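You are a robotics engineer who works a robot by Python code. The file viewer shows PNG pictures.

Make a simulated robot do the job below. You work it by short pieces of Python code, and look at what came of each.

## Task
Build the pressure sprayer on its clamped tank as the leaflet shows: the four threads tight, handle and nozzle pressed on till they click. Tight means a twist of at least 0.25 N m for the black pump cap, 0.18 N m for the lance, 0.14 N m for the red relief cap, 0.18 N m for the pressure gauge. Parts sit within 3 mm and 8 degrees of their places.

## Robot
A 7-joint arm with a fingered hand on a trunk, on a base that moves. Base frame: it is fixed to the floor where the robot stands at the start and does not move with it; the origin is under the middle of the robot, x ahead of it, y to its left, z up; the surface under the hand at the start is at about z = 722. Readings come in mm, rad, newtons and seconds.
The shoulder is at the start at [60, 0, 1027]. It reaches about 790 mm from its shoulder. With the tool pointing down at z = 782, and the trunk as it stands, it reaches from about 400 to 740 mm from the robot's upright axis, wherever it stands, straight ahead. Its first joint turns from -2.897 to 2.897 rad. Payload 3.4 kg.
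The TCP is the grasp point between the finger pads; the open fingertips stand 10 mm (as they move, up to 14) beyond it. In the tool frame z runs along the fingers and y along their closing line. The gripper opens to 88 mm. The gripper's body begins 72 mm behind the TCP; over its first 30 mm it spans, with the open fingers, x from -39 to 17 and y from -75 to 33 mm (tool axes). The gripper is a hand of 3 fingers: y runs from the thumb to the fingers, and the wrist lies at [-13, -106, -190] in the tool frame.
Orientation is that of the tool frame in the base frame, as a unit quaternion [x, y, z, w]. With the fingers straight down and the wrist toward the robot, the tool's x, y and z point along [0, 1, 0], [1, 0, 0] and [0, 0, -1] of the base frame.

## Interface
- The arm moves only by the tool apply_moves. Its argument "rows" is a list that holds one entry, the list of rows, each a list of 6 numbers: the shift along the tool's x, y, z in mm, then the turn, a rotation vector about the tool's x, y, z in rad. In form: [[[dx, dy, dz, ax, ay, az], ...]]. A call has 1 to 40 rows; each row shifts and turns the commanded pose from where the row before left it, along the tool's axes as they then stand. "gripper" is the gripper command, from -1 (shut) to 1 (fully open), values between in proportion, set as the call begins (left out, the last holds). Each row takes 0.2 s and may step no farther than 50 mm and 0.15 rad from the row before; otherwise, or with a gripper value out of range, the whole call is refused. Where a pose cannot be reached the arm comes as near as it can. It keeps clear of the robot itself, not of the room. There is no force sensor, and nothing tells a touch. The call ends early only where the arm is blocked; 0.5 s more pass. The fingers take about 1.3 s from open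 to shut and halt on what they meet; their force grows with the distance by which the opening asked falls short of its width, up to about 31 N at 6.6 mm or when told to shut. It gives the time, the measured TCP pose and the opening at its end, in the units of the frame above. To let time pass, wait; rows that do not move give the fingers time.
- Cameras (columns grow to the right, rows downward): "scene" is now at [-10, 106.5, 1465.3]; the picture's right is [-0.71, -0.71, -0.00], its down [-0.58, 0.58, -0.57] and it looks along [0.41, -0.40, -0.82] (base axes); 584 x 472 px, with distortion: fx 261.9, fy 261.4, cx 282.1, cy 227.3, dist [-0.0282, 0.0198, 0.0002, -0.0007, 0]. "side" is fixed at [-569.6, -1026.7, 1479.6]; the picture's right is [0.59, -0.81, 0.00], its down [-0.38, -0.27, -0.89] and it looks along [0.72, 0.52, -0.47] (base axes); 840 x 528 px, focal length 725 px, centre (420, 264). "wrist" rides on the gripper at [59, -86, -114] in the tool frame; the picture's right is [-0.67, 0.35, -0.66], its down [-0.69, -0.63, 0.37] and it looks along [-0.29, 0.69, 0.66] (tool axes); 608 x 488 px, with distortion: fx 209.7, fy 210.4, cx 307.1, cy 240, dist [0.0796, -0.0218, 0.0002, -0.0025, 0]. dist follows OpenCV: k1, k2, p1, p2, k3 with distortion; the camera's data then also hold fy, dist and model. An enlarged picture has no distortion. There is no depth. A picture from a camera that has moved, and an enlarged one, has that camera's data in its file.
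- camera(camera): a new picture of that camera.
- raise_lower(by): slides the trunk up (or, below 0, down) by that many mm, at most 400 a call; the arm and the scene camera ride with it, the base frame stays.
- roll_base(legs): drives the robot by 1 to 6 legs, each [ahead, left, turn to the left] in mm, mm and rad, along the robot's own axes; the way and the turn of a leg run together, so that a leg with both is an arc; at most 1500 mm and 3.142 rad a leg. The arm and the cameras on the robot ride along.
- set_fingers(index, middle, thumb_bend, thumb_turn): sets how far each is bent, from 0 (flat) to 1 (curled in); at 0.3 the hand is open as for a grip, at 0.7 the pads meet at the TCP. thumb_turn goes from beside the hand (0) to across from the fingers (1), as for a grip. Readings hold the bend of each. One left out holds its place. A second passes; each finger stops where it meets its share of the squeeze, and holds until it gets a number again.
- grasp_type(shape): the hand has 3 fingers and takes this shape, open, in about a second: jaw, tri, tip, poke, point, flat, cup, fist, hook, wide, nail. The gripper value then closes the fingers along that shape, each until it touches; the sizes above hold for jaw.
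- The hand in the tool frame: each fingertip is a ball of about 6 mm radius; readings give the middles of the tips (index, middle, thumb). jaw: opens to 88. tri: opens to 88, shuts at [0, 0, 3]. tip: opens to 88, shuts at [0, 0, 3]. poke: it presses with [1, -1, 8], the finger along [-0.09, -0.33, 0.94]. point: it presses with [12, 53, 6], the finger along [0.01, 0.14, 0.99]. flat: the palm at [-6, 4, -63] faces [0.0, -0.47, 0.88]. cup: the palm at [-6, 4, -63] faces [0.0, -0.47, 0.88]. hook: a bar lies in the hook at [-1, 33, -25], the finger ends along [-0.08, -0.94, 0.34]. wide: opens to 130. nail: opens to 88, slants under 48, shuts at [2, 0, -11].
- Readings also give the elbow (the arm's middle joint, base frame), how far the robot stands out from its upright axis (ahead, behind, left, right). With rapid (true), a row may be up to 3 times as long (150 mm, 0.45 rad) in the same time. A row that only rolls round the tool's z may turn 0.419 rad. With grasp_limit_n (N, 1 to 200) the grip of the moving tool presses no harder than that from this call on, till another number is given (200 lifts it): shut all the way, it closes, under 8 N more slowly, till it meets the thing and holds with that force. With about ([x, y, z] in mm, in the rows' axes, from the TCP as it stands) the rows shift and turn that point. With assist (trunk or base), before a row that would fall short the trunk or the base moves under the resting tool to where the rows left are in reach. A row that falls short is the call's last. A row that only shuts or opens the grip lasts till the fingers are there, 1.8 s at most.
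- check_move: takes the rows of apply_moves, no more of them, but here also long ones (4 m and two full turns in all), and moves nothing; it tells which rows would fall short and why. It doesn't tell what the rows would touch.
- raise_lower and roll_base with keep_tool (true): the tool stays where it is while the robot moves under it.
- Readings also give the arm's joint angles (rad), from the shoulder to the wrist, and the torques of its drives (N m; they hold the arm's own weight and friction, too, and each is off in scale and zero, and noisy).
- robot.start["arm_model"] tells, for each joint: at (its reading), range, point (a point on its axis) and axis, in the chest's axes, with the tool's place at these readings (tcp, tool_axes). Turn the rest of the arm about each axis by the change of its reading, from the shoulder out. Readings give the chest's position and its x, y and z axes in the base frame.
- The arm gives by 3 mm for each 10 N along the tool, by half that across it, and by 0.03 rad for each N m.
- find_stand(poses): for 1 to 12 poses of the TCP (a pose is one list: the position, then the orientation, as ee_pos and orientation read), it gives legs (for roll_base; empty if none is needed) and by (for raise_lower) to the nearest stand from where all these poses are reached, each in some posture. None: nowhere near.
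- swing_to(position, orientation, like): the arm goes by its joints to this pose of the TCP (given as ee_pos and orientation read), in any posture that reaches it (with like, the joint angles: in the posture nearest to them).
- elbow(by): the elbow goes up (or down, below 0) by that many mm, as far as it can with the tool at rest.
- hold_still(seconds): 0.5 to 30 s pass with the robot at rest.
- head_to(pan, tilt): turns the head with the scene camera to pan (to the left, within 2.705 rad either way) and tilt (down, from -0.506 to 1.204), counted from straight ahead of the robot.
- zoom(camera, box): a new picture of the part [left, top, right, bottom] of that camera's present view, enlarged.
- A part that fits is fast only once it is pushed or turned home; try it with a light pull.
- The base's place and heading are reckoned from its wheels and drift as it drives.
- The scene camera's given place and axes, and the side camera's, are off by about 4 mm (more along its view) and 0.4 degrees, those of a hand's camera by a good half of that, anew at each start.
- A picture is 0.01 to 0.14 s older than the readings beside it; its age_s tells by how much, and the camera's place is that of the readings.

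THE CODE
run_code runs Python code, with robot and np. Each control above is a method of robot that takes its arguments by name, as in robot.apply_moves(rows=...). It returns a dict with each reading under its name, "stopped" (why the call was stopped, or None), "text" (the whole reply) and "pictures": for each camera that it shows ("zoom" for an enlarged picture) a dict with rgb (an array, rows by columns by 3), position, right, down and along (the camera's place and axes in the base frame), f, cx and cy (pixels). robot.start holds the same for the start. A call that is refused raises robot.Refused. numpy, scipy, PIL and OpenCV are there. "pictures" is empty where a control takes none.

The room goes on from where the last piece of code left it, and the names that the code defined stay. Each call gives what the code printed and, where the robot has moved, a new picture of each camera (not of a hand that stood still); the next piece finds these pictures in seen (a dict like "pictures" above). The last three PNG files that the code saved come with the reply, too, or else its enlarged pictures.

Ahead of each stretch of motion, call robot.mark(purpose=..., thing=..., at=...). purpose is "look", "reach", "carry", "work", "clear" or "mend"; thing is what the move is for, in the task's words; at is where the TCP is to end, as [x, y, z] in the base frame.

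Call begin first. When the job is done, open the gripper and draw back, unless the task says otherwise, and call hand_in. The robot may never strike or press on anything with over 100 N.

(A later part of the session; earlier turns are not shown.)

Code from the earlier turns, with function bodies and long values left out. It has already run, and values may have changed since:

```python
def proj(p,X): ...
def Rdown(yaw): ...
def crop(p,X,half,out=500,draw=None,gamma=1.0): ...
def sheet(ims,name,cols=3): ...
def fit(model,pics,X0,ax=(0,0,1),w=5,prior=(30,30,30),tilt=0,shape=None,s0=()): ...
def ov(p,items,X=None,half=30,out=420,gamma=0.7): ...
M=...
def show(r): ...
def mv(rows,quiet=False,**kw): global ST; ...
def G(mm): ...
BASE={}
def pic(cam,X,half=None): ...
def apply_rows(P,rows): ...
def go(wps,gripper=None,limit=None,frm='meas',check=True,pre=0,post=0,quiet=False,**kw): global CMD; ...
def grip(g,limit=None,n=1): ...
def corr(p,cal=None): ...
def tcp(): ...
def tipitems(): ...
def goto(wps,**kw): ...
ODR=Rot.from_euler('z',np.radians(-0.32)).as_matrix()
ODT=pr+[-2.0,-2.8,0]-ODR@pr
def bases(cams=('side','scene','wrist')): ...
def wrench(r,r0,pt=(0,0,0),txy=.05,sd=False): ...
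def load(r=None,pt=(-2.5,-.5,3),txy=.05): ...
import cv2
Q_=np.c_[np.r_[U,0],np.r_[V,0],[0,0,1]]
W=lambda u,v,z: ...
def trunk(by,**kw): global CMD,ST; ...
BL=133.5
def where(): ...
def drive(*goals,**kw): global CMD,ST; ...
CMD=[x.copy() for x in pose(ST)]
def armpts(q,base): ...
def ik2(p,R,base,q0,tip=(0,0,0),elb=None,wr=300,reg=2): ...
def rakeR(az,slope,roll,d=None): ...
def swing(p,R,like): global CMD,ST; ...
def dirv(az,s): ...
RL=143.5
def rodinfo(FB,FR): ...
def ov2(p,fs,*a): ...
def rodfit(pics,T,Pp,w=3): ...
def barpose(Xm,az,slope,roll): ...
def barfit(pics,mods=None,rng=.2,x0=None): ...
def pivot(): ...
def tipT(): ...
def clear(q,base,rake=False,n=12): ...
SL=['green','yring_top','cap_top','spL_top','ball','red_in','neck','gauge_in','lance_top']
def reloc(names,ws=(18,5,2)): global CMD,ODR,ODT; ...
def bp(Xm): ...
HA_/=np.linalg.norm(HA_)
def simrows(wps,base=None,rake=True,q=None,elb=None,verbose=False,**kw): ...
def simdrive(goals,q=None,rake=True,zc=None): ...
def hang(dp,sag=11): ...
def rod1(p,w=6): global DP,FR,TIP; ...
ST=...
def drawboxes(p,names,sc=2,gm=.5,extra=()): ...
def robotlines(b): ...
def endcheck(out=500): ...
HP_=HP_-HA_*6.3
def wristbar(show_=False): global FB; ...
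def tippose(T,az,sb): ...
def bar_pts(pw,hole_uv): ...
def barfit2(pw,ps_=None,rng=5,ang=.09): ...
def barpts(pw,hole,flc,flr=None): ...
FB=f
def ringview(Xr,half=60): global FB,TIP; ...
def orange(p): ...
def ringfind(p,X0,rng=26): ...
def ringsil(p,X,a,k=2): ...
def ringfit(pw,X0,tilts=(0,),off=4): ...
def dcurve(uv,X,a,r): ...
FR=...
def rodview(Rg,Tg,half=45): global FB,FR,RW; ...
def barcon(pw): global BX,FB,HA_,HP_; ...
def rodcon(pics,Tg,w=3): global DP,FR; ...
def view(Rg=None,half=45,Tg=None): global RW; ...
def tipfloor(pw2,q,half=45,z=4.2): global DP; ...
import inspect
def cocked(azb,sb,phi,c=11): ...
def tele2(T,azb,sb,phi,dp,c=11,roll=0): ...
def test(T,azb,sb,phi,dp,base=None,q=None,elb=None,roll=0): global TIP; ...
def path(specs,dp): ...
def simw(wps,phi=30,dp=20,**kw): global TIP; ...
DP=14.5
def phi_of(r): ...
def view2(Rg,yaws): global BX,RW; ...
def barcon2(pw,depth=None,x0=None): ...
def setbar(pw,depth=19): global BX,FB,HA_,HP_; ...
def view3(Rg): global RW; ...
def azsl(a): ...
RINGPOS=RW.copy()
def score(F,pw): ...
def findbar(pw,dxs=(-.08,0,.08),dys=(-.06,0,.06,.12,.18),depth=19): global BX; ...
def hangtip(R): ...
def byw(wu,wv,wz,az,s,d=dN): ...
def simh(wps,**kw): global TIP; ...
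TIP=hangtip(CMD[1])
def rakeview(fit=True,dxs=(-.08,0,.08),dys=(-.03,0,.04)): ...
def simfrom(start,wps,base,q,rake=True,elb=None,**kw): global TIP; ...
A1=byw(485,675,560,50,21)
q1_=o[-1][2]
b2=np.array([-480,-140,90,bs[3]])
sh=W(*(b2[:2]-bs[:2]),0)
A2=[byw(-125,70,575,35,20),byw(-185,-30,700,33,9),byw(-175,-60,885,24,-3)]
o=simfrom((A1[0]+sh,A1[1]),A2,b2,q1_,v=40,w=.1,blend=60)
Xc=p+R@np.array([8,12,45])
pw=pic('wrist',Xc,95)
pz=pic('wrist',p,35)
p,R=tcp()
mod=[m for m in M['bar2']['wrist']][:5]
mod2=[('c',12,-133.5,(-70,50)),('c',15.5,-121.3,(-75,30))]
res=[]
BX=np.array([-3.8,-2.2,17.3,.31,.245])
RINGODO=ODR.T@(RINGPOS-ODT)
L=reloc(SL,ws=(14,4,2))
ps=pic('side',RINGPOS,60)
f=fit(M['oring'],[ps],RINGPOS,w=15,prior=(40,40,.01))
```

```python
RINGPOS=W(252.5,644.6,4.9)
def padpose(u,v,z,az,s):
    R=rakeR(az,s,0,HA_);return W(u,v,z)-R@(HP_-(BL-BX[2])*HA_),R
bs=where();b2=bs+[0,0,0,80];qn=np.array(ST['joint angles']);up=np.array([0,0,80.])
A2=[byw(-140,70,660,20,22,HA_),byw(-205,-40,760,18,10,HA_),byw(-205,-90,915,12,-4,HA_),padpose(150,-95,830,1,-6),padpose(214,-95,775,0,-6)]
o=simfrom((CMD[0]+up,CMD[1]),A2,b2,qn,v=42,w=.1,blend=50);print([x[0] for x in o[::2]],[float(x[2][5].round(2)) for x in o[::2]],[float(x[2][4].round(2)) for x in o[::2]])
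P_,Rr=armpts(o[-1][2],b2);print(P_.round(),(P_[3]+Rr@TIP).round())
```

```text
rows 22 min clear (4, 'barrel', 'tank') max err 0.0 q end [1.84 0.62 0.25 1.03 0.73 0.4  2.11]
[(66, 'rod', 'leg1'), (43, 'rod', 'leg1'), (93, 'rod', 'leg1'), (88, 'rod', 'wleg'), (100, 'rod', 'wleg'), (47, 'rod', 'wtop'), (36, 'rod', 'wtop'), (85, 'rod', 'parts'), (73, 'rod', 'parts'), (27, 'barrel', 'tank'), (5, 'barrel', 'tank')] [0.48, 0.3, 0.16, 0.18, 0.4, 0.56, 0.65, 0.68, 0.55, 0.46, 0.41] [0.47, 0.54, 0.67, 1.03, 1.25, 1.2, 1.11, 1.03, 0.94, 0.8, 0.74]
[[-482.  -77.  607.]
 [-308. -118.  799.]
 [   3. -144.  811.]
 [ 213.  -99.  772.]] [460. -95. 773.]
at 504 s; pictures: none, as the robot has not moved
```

```python
A2[-2]=padpose(150,-90,830,2,-6);A2[-1]=padpose(212,-91,778,1,-6)
robot.mark(purpose='mend',thing='blue barrel',at=[float(x) for x in A2[-1][0]])
trunk(80)
go(A2,frm='cmd',v=42,w=.1,blend=50,acc=.25)
bases();p,R=tcp();Xc=p+R@np.array([12,14,45]);pw=pic('wrist',Xc,95);pz=pic('wrist',p,35);Xm=p+R@HP_;ps=pic('side',Xm,150);pc=pic('scene',Xm,150)
sheet([ov2(pz,[dict(FB,X=p+R@HP_,ax=R@HA_)],p,35,500,.5),crop(ps,Xm,140,500),crop(pc,Xm,140,500)],'a.png')
```

```text
t 505.6 pos [165.06 317.15 498.1 ] yaw -146.1 z-axis [0.809, 0.555, -0.195] gap 22.8 stopped None 
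  tips [[5.2, 15.5, 3.3], [-9.2, 17.8, 3.1], [-0.2, -19.5, 3.5]] q [0.916, 1.007, -0.087, 0.927, 0.463, 0.538, 2.59] 
  tq [0.11, -16.46, -0.26, -5.65, 0.09, -0.58, 0.01] chest z 606.7
t 511.2 pos [ 177.57 -147.8   774.1 ] yaw -13.7 z-axis [0.946, 0.07, 0.317] gap 23.3 stopped None 
  tips [[5.2, 15.5, 3.3], [-10.0, 16.9, 3.1], [-0.3, -19.6, 2.2]] q [1.955, 0.628, 0.438, 1.054, 0.541, 0.372, 2.19] 
  tq [-0.01, -13.81, 1.69, -5.5, 0.21, -0.7, -0.02] chest z 605.9
  rows 23 meas-goal [-1.96 -1.24 -1.18] [ 0.07 -0.07 -0.07] meas-cmd [-1.98 -1.28 -1.19] [ 0.07 -0.07 -0.07]
at 511 s; pictures: scene, wrist, side, a.png
```

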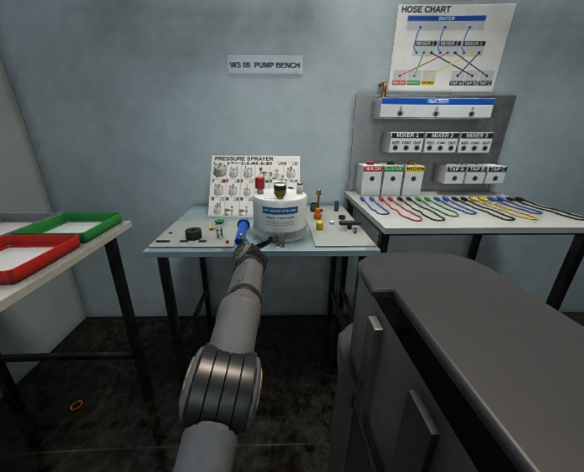

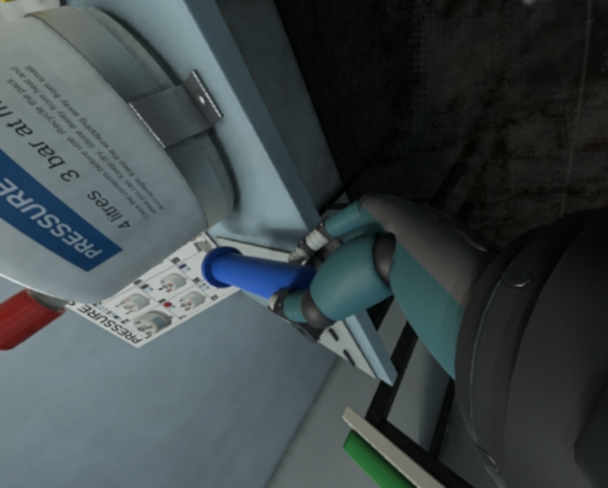

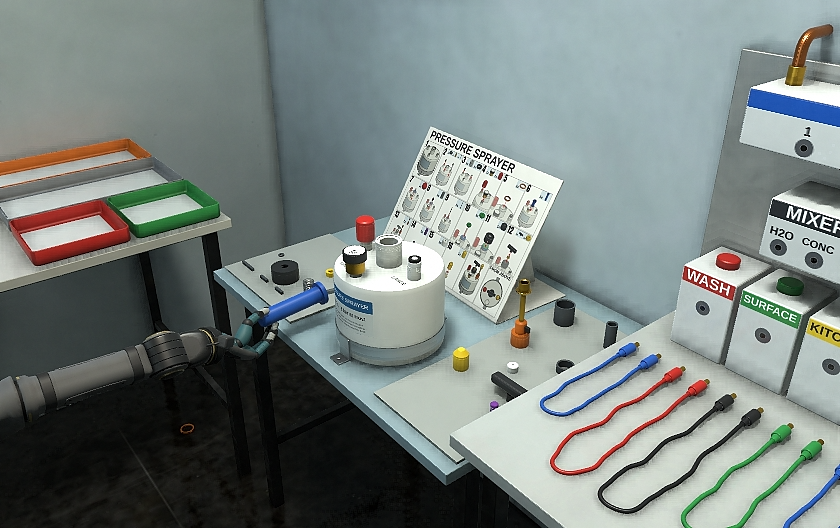

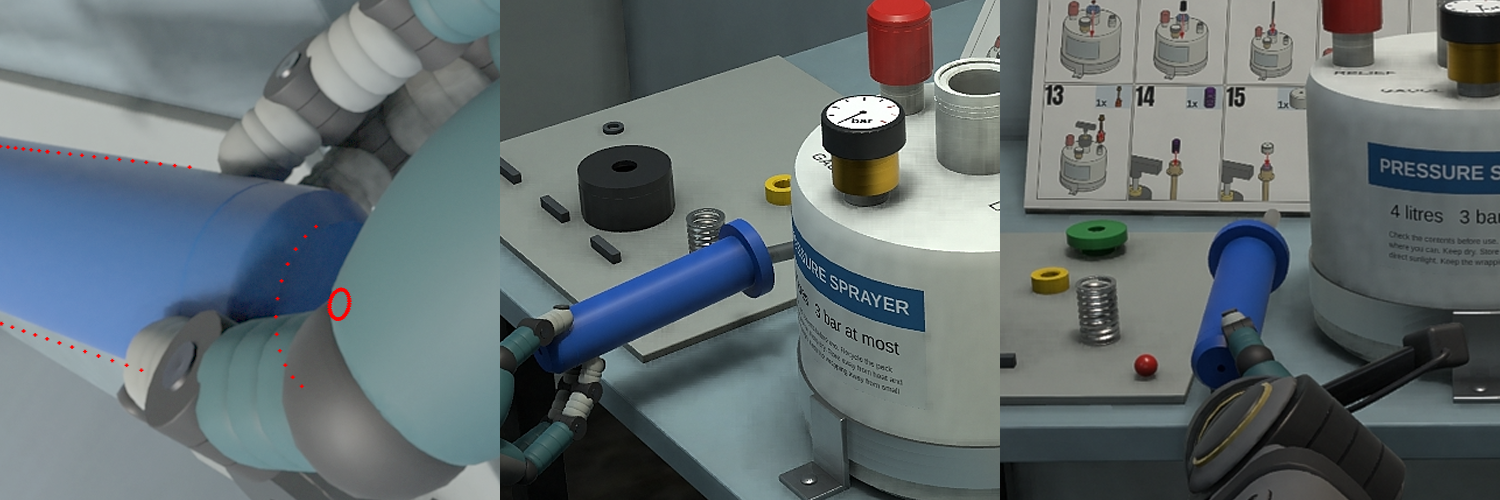

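```python
findbar(pw,(-.03,.03),(0,.03),17)
def dots(p,pts,X,half,out=600):
    c=crop(p,X,half,out,gamma=.8);im=np.ascontiguousarray(c['rgb'])
    for u,v in proj(c,pts):cv2.circle(im,(int(u),int(v)),2,(0,255,0),-1)
    c['rgb']=im;return c
E=[W(240,v,721) for v in range(-200,0,12)];r=cocked(*azsl(FB['ax']),-90);FRh=dict(FR,X=FB['X']-DP*FB['ax']+RL*r,ax=r,model=FR['model']['side'])
print('flange',Q_.T@FB['X'],'end',Q_.T@(FB['X']-BL*FB['ax']),'tip',Q_.T@FRh['X'])
Xm=W(270,-90,750)
sheet([ov2(dots(ps,E,Xm,110),[FB,FRh],Xm,110,600,1),ov2(dots(pc,E,Xm,110),[FB,FRh],Xm,110,600,1),dots(corr(BASE['wrist']),E,W(240,-130,721),90)],'a.png')
```

```text
score 33 BX [-6.71 -1.18 17.    0.35  0.28] cost 21 barrel az -0.8 slope -4.8
flange [326.   -91.6  785.16] end [192.97 -89.63 774.1 ] tip [455.68 -93.51 768.47]
at 511 s; pictures: a.png
```

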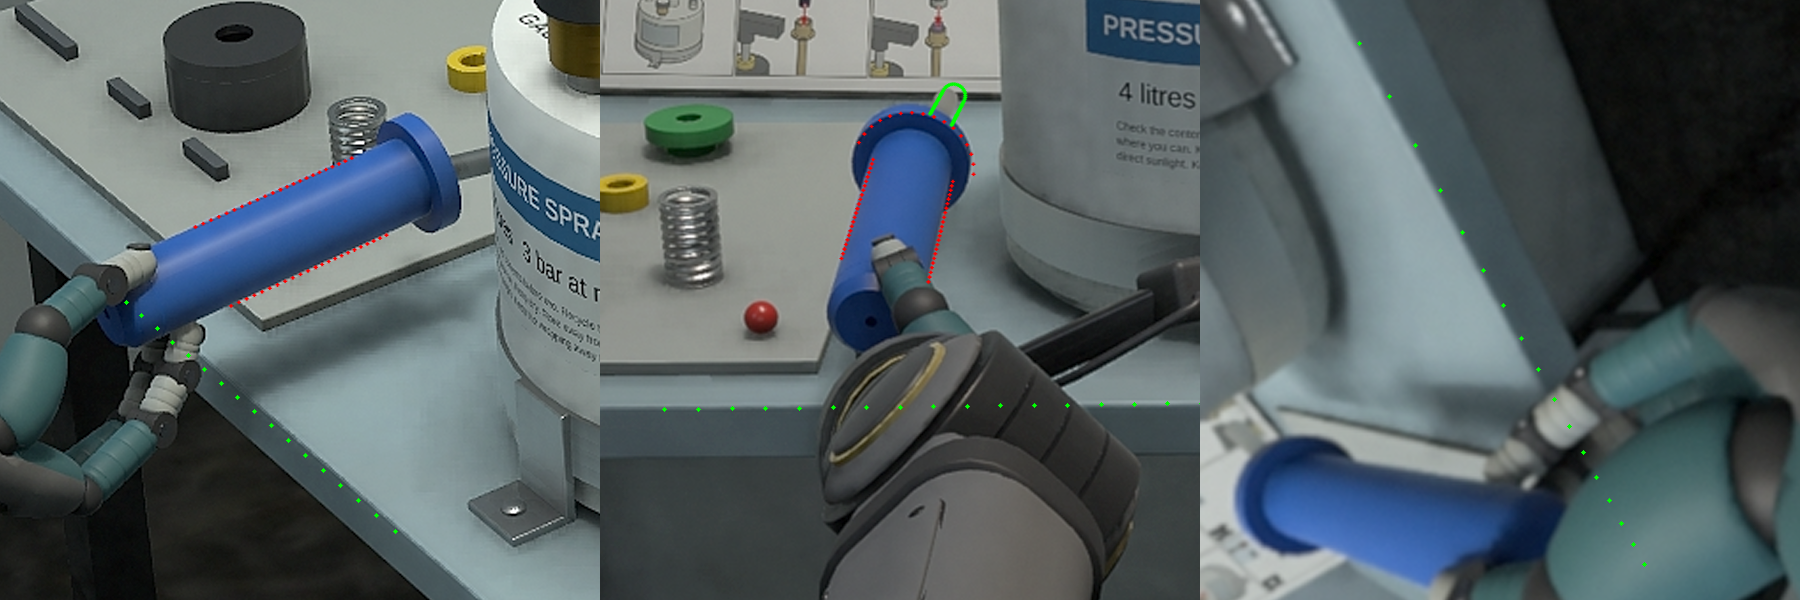

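```python
pe=CMD[0]+W(0,0,-41.5)
robot.mark(purpose='mend',thing='blue barrel',at=[float(x) for x in pe])
go([(pe,CMD[1])],frm='cmd',v=12,acc=.4,vend=.2)
robot.mark(purpose='clear',thing='blue barrel',at=[float(x) for x in pe])
grip(G(44))
bases();Xm=W(290,-90,740);ps=pic('side',Xm,130);pc=pic('scene',Xm,130);pw=pic('wrist',W(230,-90,735),70)
sheet([crop(ps,Xm,120,500),crop(pc,Xm,120,500),crop(pw,W(230,-90,735),70,500,gamma=.6)],'a.png')
```

```text
t 514.1 pos [ 177.55 -147.3   733.5 ] yaw -13.9 z-axis [0.945, 0.07, 0.319] gap 22.8 stopped None 
  tips [[5.2, 15.5, 3.3], [-8.5, 17.5, 2.7], [-0.1, -20.0, 2.6]] q [2.046, 0.663, 0.567, 1.175, 0.611, 0.255, 2.03] 
  tq [0.08, -13.54, 2.31, -5.44, 0.13, -0.48, 0.0] chest z 605.9
  rows 7 meas-goal [-2.   -0.78 -0.29] [-0.04 -0.19 -0.08] meas-cmd [-1.99 -0.78 -0.29] [-0.04 -0.19 -0.08]
t 515.5 pos [ 177.85 -147.19  733.9 ] yaw -13.7 z-axis [0.946, 0.07, 0.317] gap 42.5 stopped None 
  tips [[4.9, 27.9, 2.6], [-10.4, 27.6, 2.8], [-0.5, -29.2, 3.2]] q [2.042, 0.665, 0.564, 1.169, 0.611, 0.258, 2.033] 
  tq [0.11, -12.55, 2.21, -5.03, 0.11, -0.41, -0.02] chest z 605.9
at 516 s; pictures: scene, wrist, side, a.png
```

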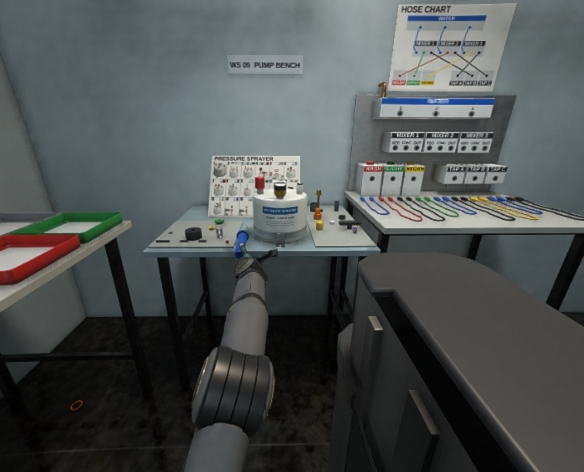

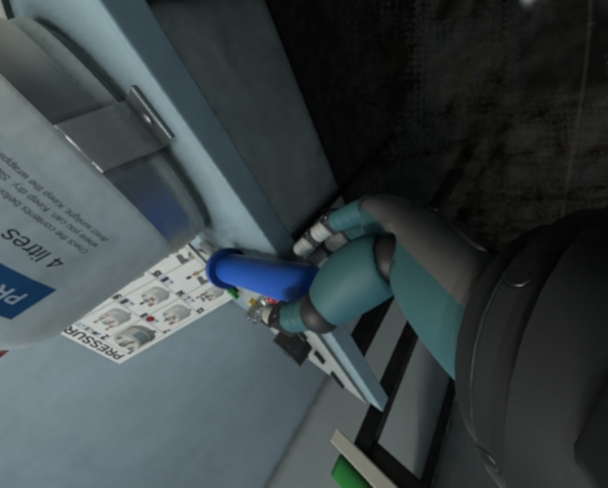

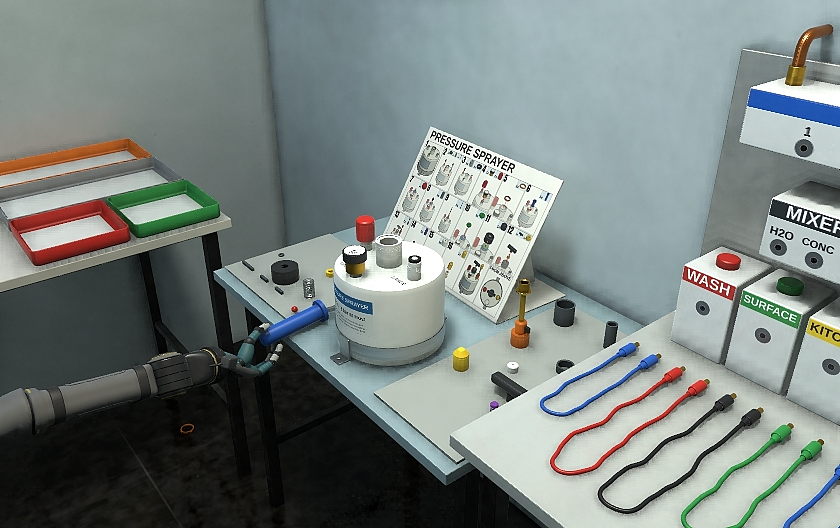

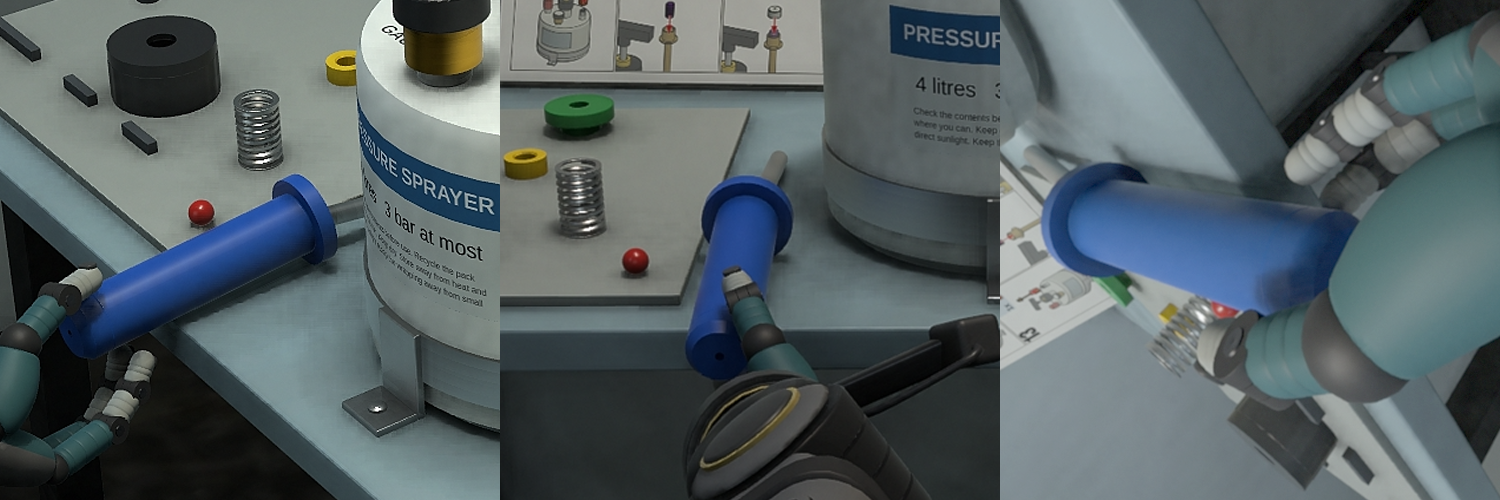

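```python
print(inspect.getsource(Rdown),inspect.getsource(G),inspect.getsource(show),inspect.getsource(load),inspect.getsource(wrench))
def Rd(az):
    y=dirv(az,0);z=np.array([0,0,-1.]);return np.c_[np.cross(y,z),y,z]
bP=np.array([-95,160,90,527.]);AZP=45
Pp=RINGPOS*[1,1,0]-17.5*dirv(AZP,0)
for z in(130,30,-5):
    q_,e,er=ik2(Pp+[0,0,z]-(30*dirv(AZP,0) if z>100 else 0),Rd(AZP),bP,np.array([.65,1.4,0,.8,0,.2,-.5]),reg=1,elb=600);P_,_=armpts(q_,bP);print(z,q_.round(2),round(e,1),P_.round().tolist(),clear(q_,bP))
    if z==130:qpre=q_
bs=where();b0=np.r_[bs[:3],527];P_,Rr=armpts(qpre,b0);ppre,Rpre=Q_@P_[3],Q_@Rr;print(P_[3],simdrive([tuple(bP[:3])],qpre,False,527))
qr,e,er=ik2(CMD[0]+W(-90,0,-80),CMD[1],b0,np.array(ST['joint angles']))
print([clear(qr+(qpre-qr)*t,b0) for t in np.linspace(0,1,8)])
```

```text
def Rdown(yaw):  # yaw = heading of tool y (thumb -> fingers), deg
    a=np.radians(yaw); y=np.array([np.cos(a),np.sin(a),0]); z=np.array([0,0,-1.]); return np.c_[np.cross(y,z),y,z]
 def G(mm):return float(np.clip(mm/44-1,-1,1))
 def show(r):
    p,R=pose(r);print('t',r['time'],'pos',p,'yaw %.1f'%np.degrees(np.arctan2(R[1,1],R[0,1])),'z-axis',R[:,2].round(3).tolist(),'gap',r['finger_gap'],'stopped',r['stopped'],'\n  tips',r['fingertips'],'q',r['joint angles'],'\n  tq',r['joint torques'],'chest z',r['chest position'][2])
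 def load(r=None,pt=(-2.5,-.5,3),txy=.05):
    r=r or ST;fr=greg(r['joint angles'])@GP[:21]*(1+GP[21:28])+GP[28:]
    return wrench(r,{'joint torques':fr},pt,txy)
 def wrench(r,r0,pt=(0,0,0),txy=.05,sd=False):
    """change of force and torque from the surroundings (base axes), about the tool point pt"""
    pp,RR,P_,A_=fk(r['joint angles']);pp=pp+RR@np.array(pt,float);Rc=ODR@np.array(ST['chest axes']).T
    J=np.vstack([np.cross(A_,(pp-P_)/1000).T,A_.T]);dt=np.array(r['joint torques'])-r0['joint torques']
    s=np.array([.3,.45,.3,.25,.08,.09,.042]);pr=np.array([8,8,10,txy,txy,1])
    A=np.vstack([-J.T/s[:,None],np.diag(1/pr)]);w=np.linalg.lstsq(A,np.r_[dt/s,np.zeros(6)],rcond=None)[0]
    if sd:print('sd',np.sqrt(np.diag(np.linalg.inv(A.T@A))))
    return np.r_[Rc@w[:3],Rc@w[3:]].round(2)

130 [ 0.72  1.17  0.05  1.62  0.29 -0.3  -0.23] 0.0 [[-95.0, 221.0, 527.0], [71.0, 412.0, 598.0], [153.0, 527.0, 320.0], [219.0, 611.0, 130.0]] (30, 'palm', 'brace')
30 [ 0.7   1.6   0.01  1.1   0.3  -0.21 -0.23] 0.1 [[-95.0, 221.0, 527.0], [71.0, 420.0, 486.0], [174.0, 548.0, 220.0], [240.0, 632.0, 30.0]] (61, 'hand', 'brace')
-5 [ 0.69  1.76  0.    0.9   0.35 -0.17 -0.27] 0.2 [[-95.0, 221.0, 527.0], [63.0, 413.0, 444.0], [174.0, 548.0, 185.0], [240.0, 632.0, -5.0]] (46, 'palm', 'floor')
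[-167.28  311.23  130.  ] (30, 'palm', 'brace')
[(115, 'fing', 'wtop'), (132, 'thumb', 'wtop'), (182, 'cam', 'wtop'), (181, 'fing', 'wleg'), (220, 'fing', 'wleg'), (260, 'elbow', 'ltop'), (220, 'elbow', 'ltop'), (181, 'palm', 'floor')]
at 516 s; pictures: none, as the robot has not moved
```

```python
bs=where();bP=np.array([-45,220,90,bs[3]]);AZP=48
Pp=RINGPOS*[1,1,0]-17.5*dirv(AZP,0)
for z,bk in((100,70),(30,0),(-5,0)):
    q_,e,er=ik2(Pp+[0,0,z]-bk*dirv(AZP,0),Rd(AZP),bP,np.array([.65,1.4,0,.8,0,-.2,-.5]),reg=1,elb=700);P_,_=armpts(q_,bP);print(z,q_.round(2),round(e,1),P_.round().tolist(),clear(q_,bP))
    if z==100:qpre=q_
P_,Rr=armpts(qpre,bs);ppre,Rpre=Q_@P_[3],Q_@Rr;print(P_[3],simdrive([tuple(bP[:3])],qpre,False))
pe=CMD[0]+W(-90,0,0)
robot.mark(purpose='clear',thing='blue barrel',at=[float(x) for x in pe])
go([(pe,CMD[1])],frm='cmd',v=35)
qr=np.array(ST['joint angles']);print([clear(qr+(qpre-qr)*t,bs) for t in np.linspace(0,1,8)])
```

```text
100 [ 0.73  1.45  0.02  1.75  0.04 -0.71 -0.03] 0.1 [[-45.0, 281.0, 606.0], [129.0, 478.0, 602.0], [132.0, 492.0, 290.0], [194.0, 580.0, 100.0]] (64, 'palm', 'brace')
30 [ 0.73  1.79  0.02  1.14  0.05 -0.43 -0.05] 0.2 [[-45.0, 281.0, 606.0], [118.0, 466.0, 516.0], [179.0, 544.0, 220.0], [241.0, 632.0, 30.0]] (58, 'hand', 'brace')
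-5 [ 0.72  1.97  0.03  0.89  0.05 -0.37 -0.06] 0.3 [[-45.0, 281.0, 606.0], [105.0, 452.0, 474.0], [179.0, 544.0, 185.0], [241.0, 632.0, -5.0]] (46, 'palm', 'floor')
[-242.62  220.1   100.08] (64, 'palm', 'brace')
t 517.1 pos [  91.11 -122.69  733.8 ] yaw -13.7 z-axis [0.945, 0.068, 0.319] gap 42.6 stopped None 
  tips [[4.9, 27.9, 2.6], [-10.4, 27.6, 2.8], [-0.5, -29.2, 3.2]] q [2.653, 0.473, 1.164, 1.695, 0.831, 0.094, 1.726] 
  tq [0.51, -7.84, 3.3, -4.61, 0.05, -0.12, 0.0] chest z 605.9
  rows 5 meas-goal [-1.46  0.69  0.01] [ 0.1  -0.18 -0.17] meas-cmd [-1.47  0.69  0.01] [ 0.1  -0.18 -0.17]
[(100, 'fing', 'wtop'), (107, 'thumb', 'wtop'), (168, 'thumb', 'wtop'), (198, 'fing', 'wleg'), (253, 'fing', 'wleg'), (246, 'elbow', 'ltop'), (203, 'palm', 'floor'), (151, 'palm', 'floor')]
at 517 s; pictures: scene, wrist, side
```

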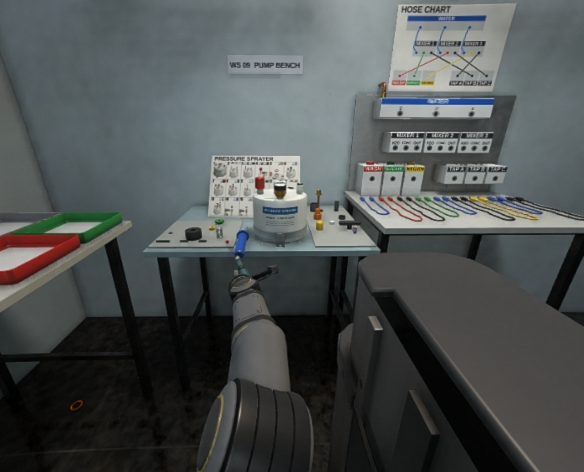

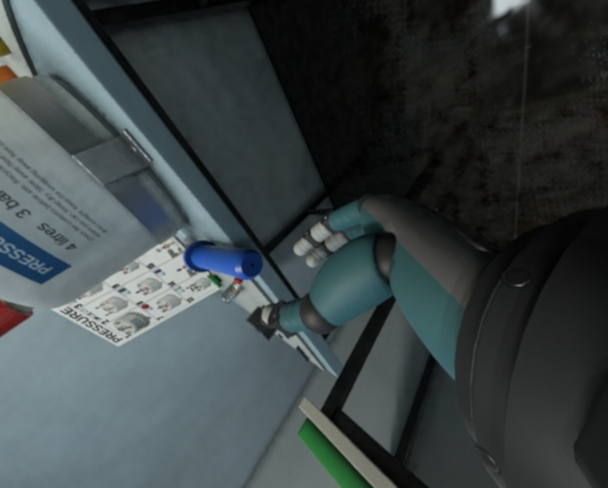

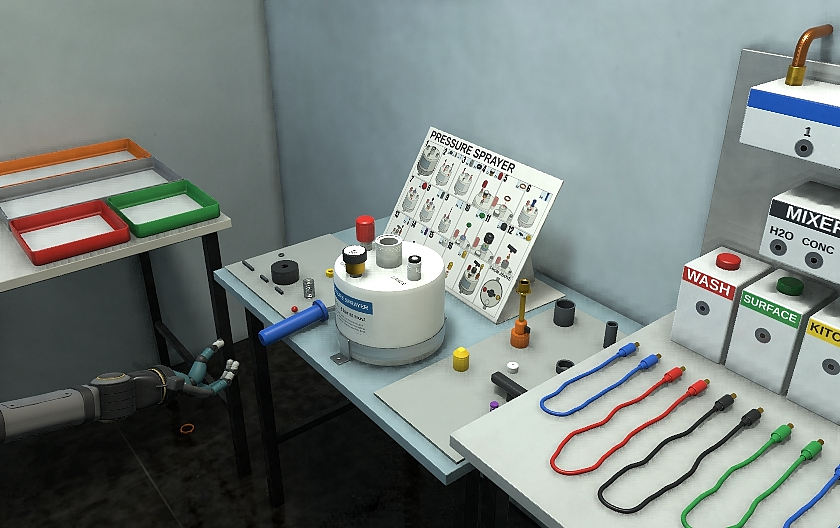

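```python
bP=np.array([-100,160,90,527.]);b0=np.r_[bs[:3],527]
q_,e,er=ik2(Pp+[0,0,95]-50*dirv(AZP,0),Rd(AZP),bP,np.array([.65,1.4,0,.8,0,-.2,-.5]),reg=1,elb=700);qpre=q_;print(q_.round(2),armpts(q_,bP)[0].round().tolist(),clear(q_,bP))
P_,Rr=armpts(qpre,b0);ppre,Rpre=Q_@P_[3],Q_@Rr
assert simdrive([tuple(bP[:3])],qpre,False,527)[0]>40
robot.mark(purpose='mend',thing='orange O-ring',at=[float(x) for x in Pp+[0,0,95]-50*dirv(AZP,0)])
trunk(-80)
swing(ppre,Rpre,qpre)
print(simdrive([tuple(bP[:3])],None,False))
```

```text
[ 0.74  1.26  0.03  1.6   0.07 -0.37 -0.08] [[-100.0, 221.0, 527.0], [73.0, 413.0, 574.0], [146.0, 507.0, 285.0], [207.0, 594.0, 95.0]] (55, 'palm', 'brace')
t 518.6 pos [  91.92 -122.86  653.4 ] yaw -13.6 z-axis [0.946, 0.067, 0.318] gap 42.6 stopped None 
  tips [[4.9, 27.9, 2.6], [-10.4, 27.6, 2.8], [-0.5, -29.2, 3.2]] q [2.662, 0.478, 1.175, 1.695, 0.796, 0.093, 1.758] 
  tq [0.33, -7.8, 2.99, -4.81, 0.1, -0.16, -0.06] chest z 525.1
t 521.9 pos [-91.89 330.83  95.8 ] yaw 33.0 z-axis [-0.003, -0.001, -1.0] gap 42.6 stopped None 
  tips [[4.9, 27.9, 2.6], [-10.4, 27.6, 2.8], [-0.5, -29.2, 3.2]] q [0.721, 1.26, 0.012, 1.597, 0.051, -0.361, -0.045] 
  tq [-0.25, -12.99, -0.12, -2.57, 0.09, -0.4, 0.02] chest z 526.9
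 meas-cmd [0.46 1.36 0.7 ] elbow [-312.  117.  574.]
(54, 'palm', 'brace')
at 522 s; pictures: scene, wrist, side
```

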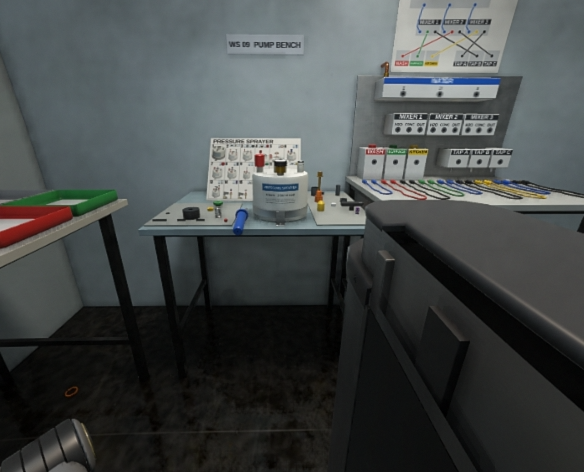

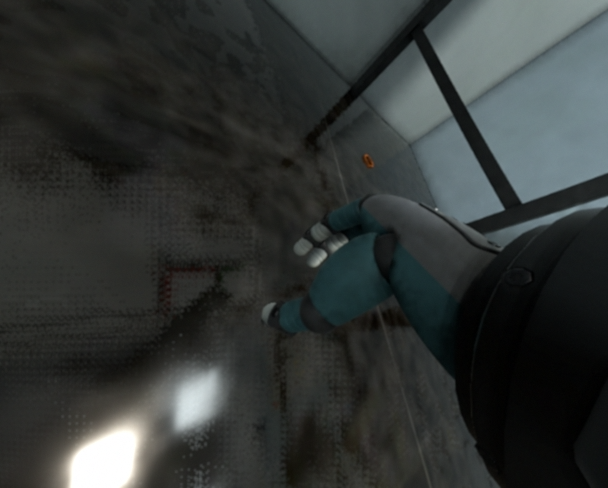

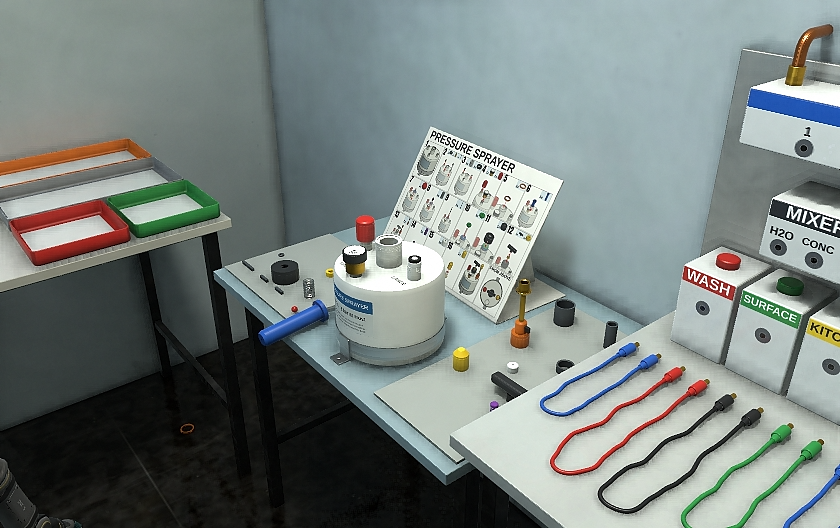

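```python
drive(tuple(bP[:3]))
ST=robot.grasp_type(shape='nail');show(ST)
bases();pw2=pic('wrist',RINGPOS,60);c=ringfind(pw2,RINGPOS,30);pw2=pic('wrist',c,35);f=fit(M['oring'],[pw2],c,w=2,prior=(4,4,.01));RW=f['X'];print('ring, on z=4.9',Q_.T@RW,f['inl'])
f2=fit(M['oring'],[pw2],RW,w=1,prior=(10,10,10));print('free depth',Q_.T@f2['X'],f2['inl'],M['oring'])
sheet([ov(pw2,f,RW,30,500,.5)],'a.png')
```

```text
t 524.7 pos [350.95 515.75  95.9 ] yaw 33.1 z-axis [-0.003, -0.001, -1.0] gap 42.6 stopped None 
  tips [[4.9, 27.9, 2.6], [-10.4, 27.6, 2.8], [-0.5, -29.2, 3.2]] q [0.719, 1.26, 0.012, 1.597, 0.052, -0.36, -0.044] 
  tq [0.0, -13.02, 0.05, -2.17, 0.02, -0.56, 0.04] chest z 526.8
base [-101.93  156.18   89.72  526.8 ] stands out [478.0, 270.0, 265.0, 358.0]
t 525.6 pos [350.65 515.64  95.8 ] yaw 33.1 z-axis [-0.001, -0.002, -1.0] gap 74.5 stopped None 
  tips [[0.4, 47.9, 2.1], [-8.4, -2.8, -36.2], [-0.1, -49.2, 1.1]] q [0.719, 1.26, 0.012, 1.597, 0.052, -0.36, -0.044] 
  tq [0.08, -12.97, 0.12, -2.34, 0.01, -0.47, 0.08] chest z 526.8
ring, on z=4.9 [249.69 640.15   4.9 ] 0.4166666666666667
free depth [248.37 639.44   6.77] 0.9880952380952381 [('c', 19.9, 0, 'a'), ('c', 19.9, -4.9, 'n'), ('c', 16.05, -0.9, 'f'), ('c', 16.05, -4.2, (120, 240))]
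at 526 s; pictures: scene, wrist, side, a.png
```

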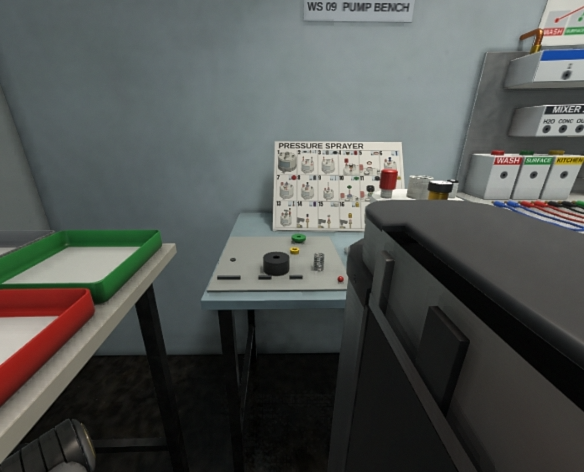

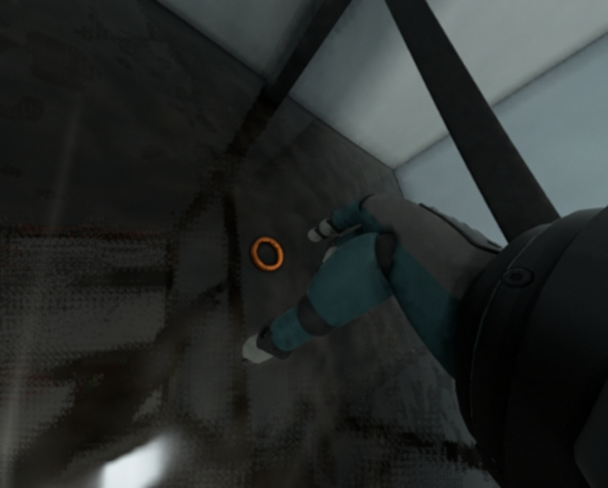

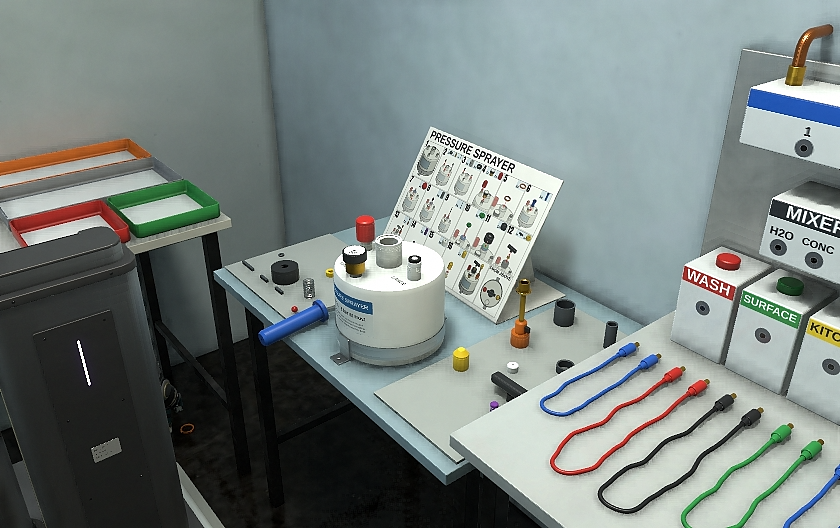

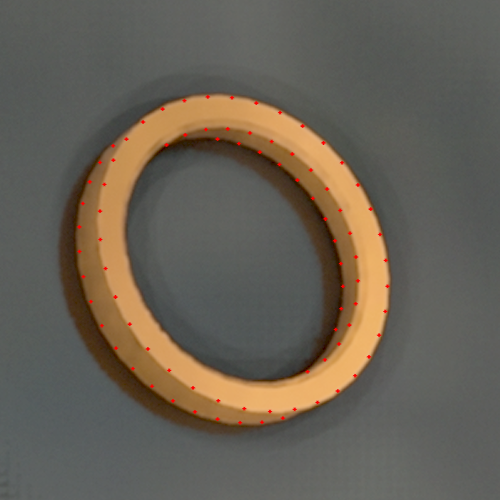

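```python
RW=f2['X'];Rp=Rd(AZP);ZF=RW[2]-4.9
pin=RW*[1,1,0]-18*dirv(AZP,0)-Rp@[1.5,0,0]
ph=pin+[0,0,ZF-5.3+13]
robot.mark(purpose='mend',thing='orange O-ring',at=[float(x) for x in pin+[0,0,ZF-5.3]])
goto([(ph+[0,0,25],Rp),(ph,Rp)],gripper=G(16),limit=200,v=25,blend=25)
bases();p,R=tcp();pw2=pic('wrist',RW,35);f2=fit(M['oring'],[pw2],RW,w=2,prior=(10,10,10));print('ring',Q_.T@f2['X'],f2['inl'],'in tool',R.T@(f2['X']-p))
ps=pic('side',RINGPOS+[0,0,15],50)
sheet([ov(pw2,[f2]+tipitems(),p+R@[0,8,0],35,700,.5),crop(ps,RINGPOS+[0,0,10],45,700,gamma=.5)],'a.png')
```

```text
t 528.4 pos [389.96 543.97   7.9 ] yaw 33.1 z-axis [-0.003, -0.001, -1.0] gap 15.8 stopped None 
  tips [[2.6, 13.3, -11.2], [-8.1, -3.6, -39.1], [2.0, -14.2, -11.7]] q [0.703, 1.698, -0.007, 0.97, 0.07, -0.169, -0.042] 
  tq [0.18, -13.46, 0.09, -3.11, -0.01, -0.56, 0.05] chest z 526.8
  rows 7 meas-goal [-1.07  1.05 -0.94] [-0.05  0.15 -0.02] meas-cmd [-1.07  1.05 -0.94] [-0.05  0.15 -0.02]
ring [248.45 640.75   4.79] 0.9523809523809523 in tool [ 1.41 18.67  3.06]
at 528 s; pictures: scene, wrist, side, a.png
```

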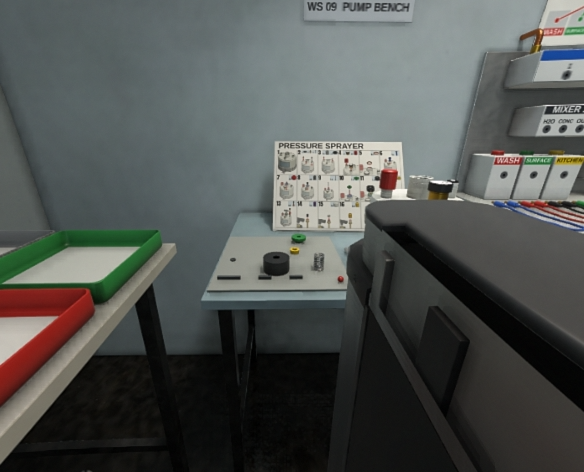

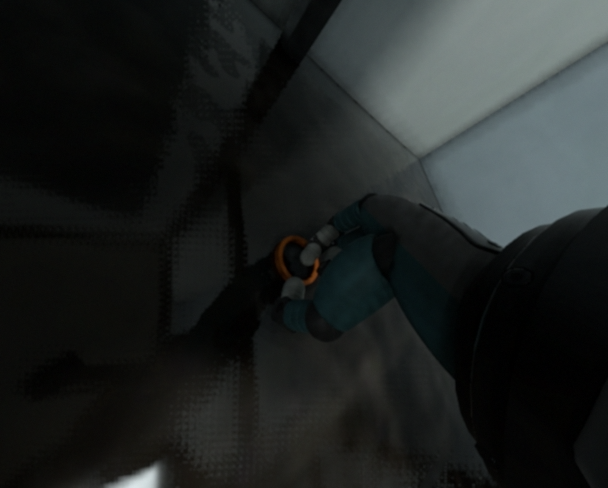

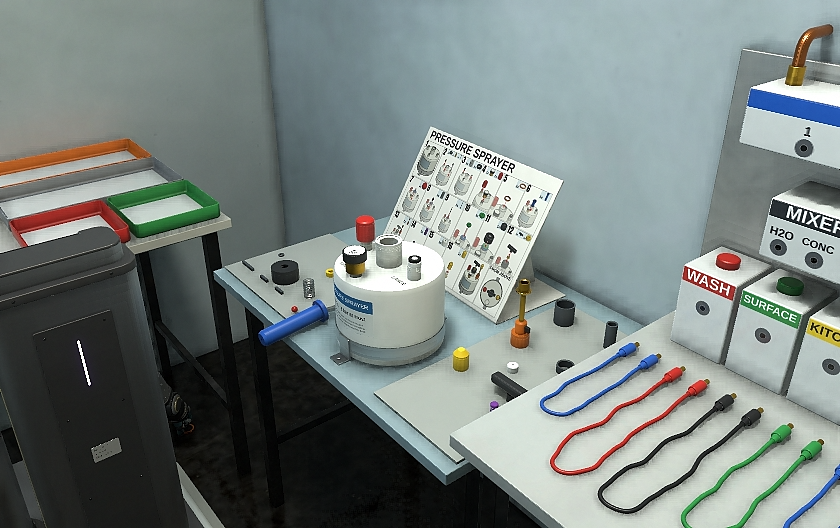

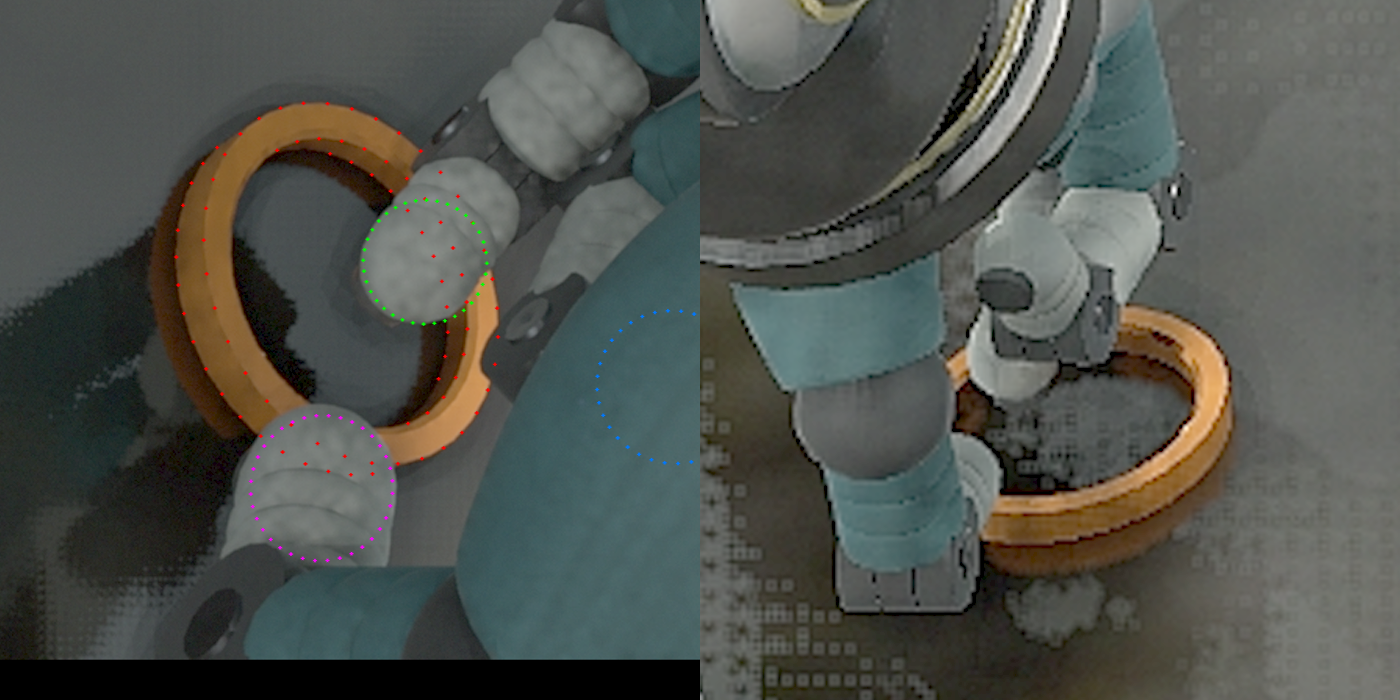

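```python
RW=f2['X'];d=R.T@(RW-p);tgt=np.array([2.3,17.6,-5.3-4.9])
pg=p+R@(d-tgt)
r0=ST
goto([(pg,Rp)],v=7,acc=.5,vend=.3)
print('touch',wrench(ST,r0))
grip(-1,limit=5)
print('touch',wrench(ST,r0))
robot.mark(purpose='mend',thing='orange O-ring',at=[float(x) for x in pg+[0,0,24]])
mv([[0,0,-8,0,0,0]]*3);CMD=apply_rows(CMD,[[0,0,-24,0,0,0]])
bases();p,R=tcp();Xr=p+R@tgt;pw2=pic('wrist',Xr,35);ps=pic('side',RINGPOS+[0,0,25],50)
f3=fit(M['oring'],[pw2],Xr,w=3,prior=(4,4,4),tilt=.3);print('ring in tool',R.T@(f3['X']-p),R.T@f3['ax'],f3['inl'])
sheet([ov(pw2,[f3],p+R@[0,8,-8],35,700,.5),crop(ps,RINGPOS+[0,0,25],45,700,gamma=.5)],'a.png')
```

```text
t 530.0 pos [391.29 543.22  -3.2 ] yaw 33.1 z-axis [-0.003, -0.001, -1.0] gap 14.3 stopped None 
  tips [[1.3, 14.4, -9.5], [-8.1, -3.6, -39.1], [2.0, -14.2, -11.7]] q [0.703, 1.768, -0.009, 0.874, 0.07, -0.147, -0.04] 
  tq [0.14, -13.36, 0.0, -2.92, 0.02, -0.39, 0.06] chest z 526.8
  rows 4 meas-goal [-1.09  0.47  1.22] [-0.05  0.15 -0.02] meas-cmd [-1.09  0.47  1.22] [-0.05  0.15 -0.02]
touch [ 1.19  0.85 -1.32  0.   -0.    0.02]
t 531.5 pos [391.69 543.33  -3.7 ] yaw 33.1 z-axis [-0.003, -0.001, -1.0] gap 0.1 stopped None 
  tips [[3.2, 5.3, -11.1], [-8.6, -3.0, -42.5], [2.3, -6.6, -11.9]] q [0.703, 1.773, -0.009, 0.867, 0.07, -0.143, -0.04] 
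  tq [0.11, -12.59, 0.47, -2.28, -0.1, -0.23, 0.02] chest z 526.8
touch [ 1.76  0.74 -0.17 -0.   -0.   -0.04]
t 532.6 pos [390.49 543.09  19.2 ] yaw 33.1 z-axis [-0.003, -0.001, -1.0] gap 0.1 stopped None 
  tips [[3.3, 4.2, -10.1], [-7.9, -2.1, -48.5], [1.4, -7.2, -11.7]] q [0.709, 1.653, -0.003, 1.025, 0.063, -0.182, -0.04] 
  tq [0.01, -14.25, -0.05, -2.85, 0.04, -0.44, 0.07] chest z 526.8
ring in tool [ 4.76 17.34 -9.65] [-0.05  0.02 -1.  ] 0.7857142857142857
at 533 s; pictures: scene, wrist, side, a.png
```

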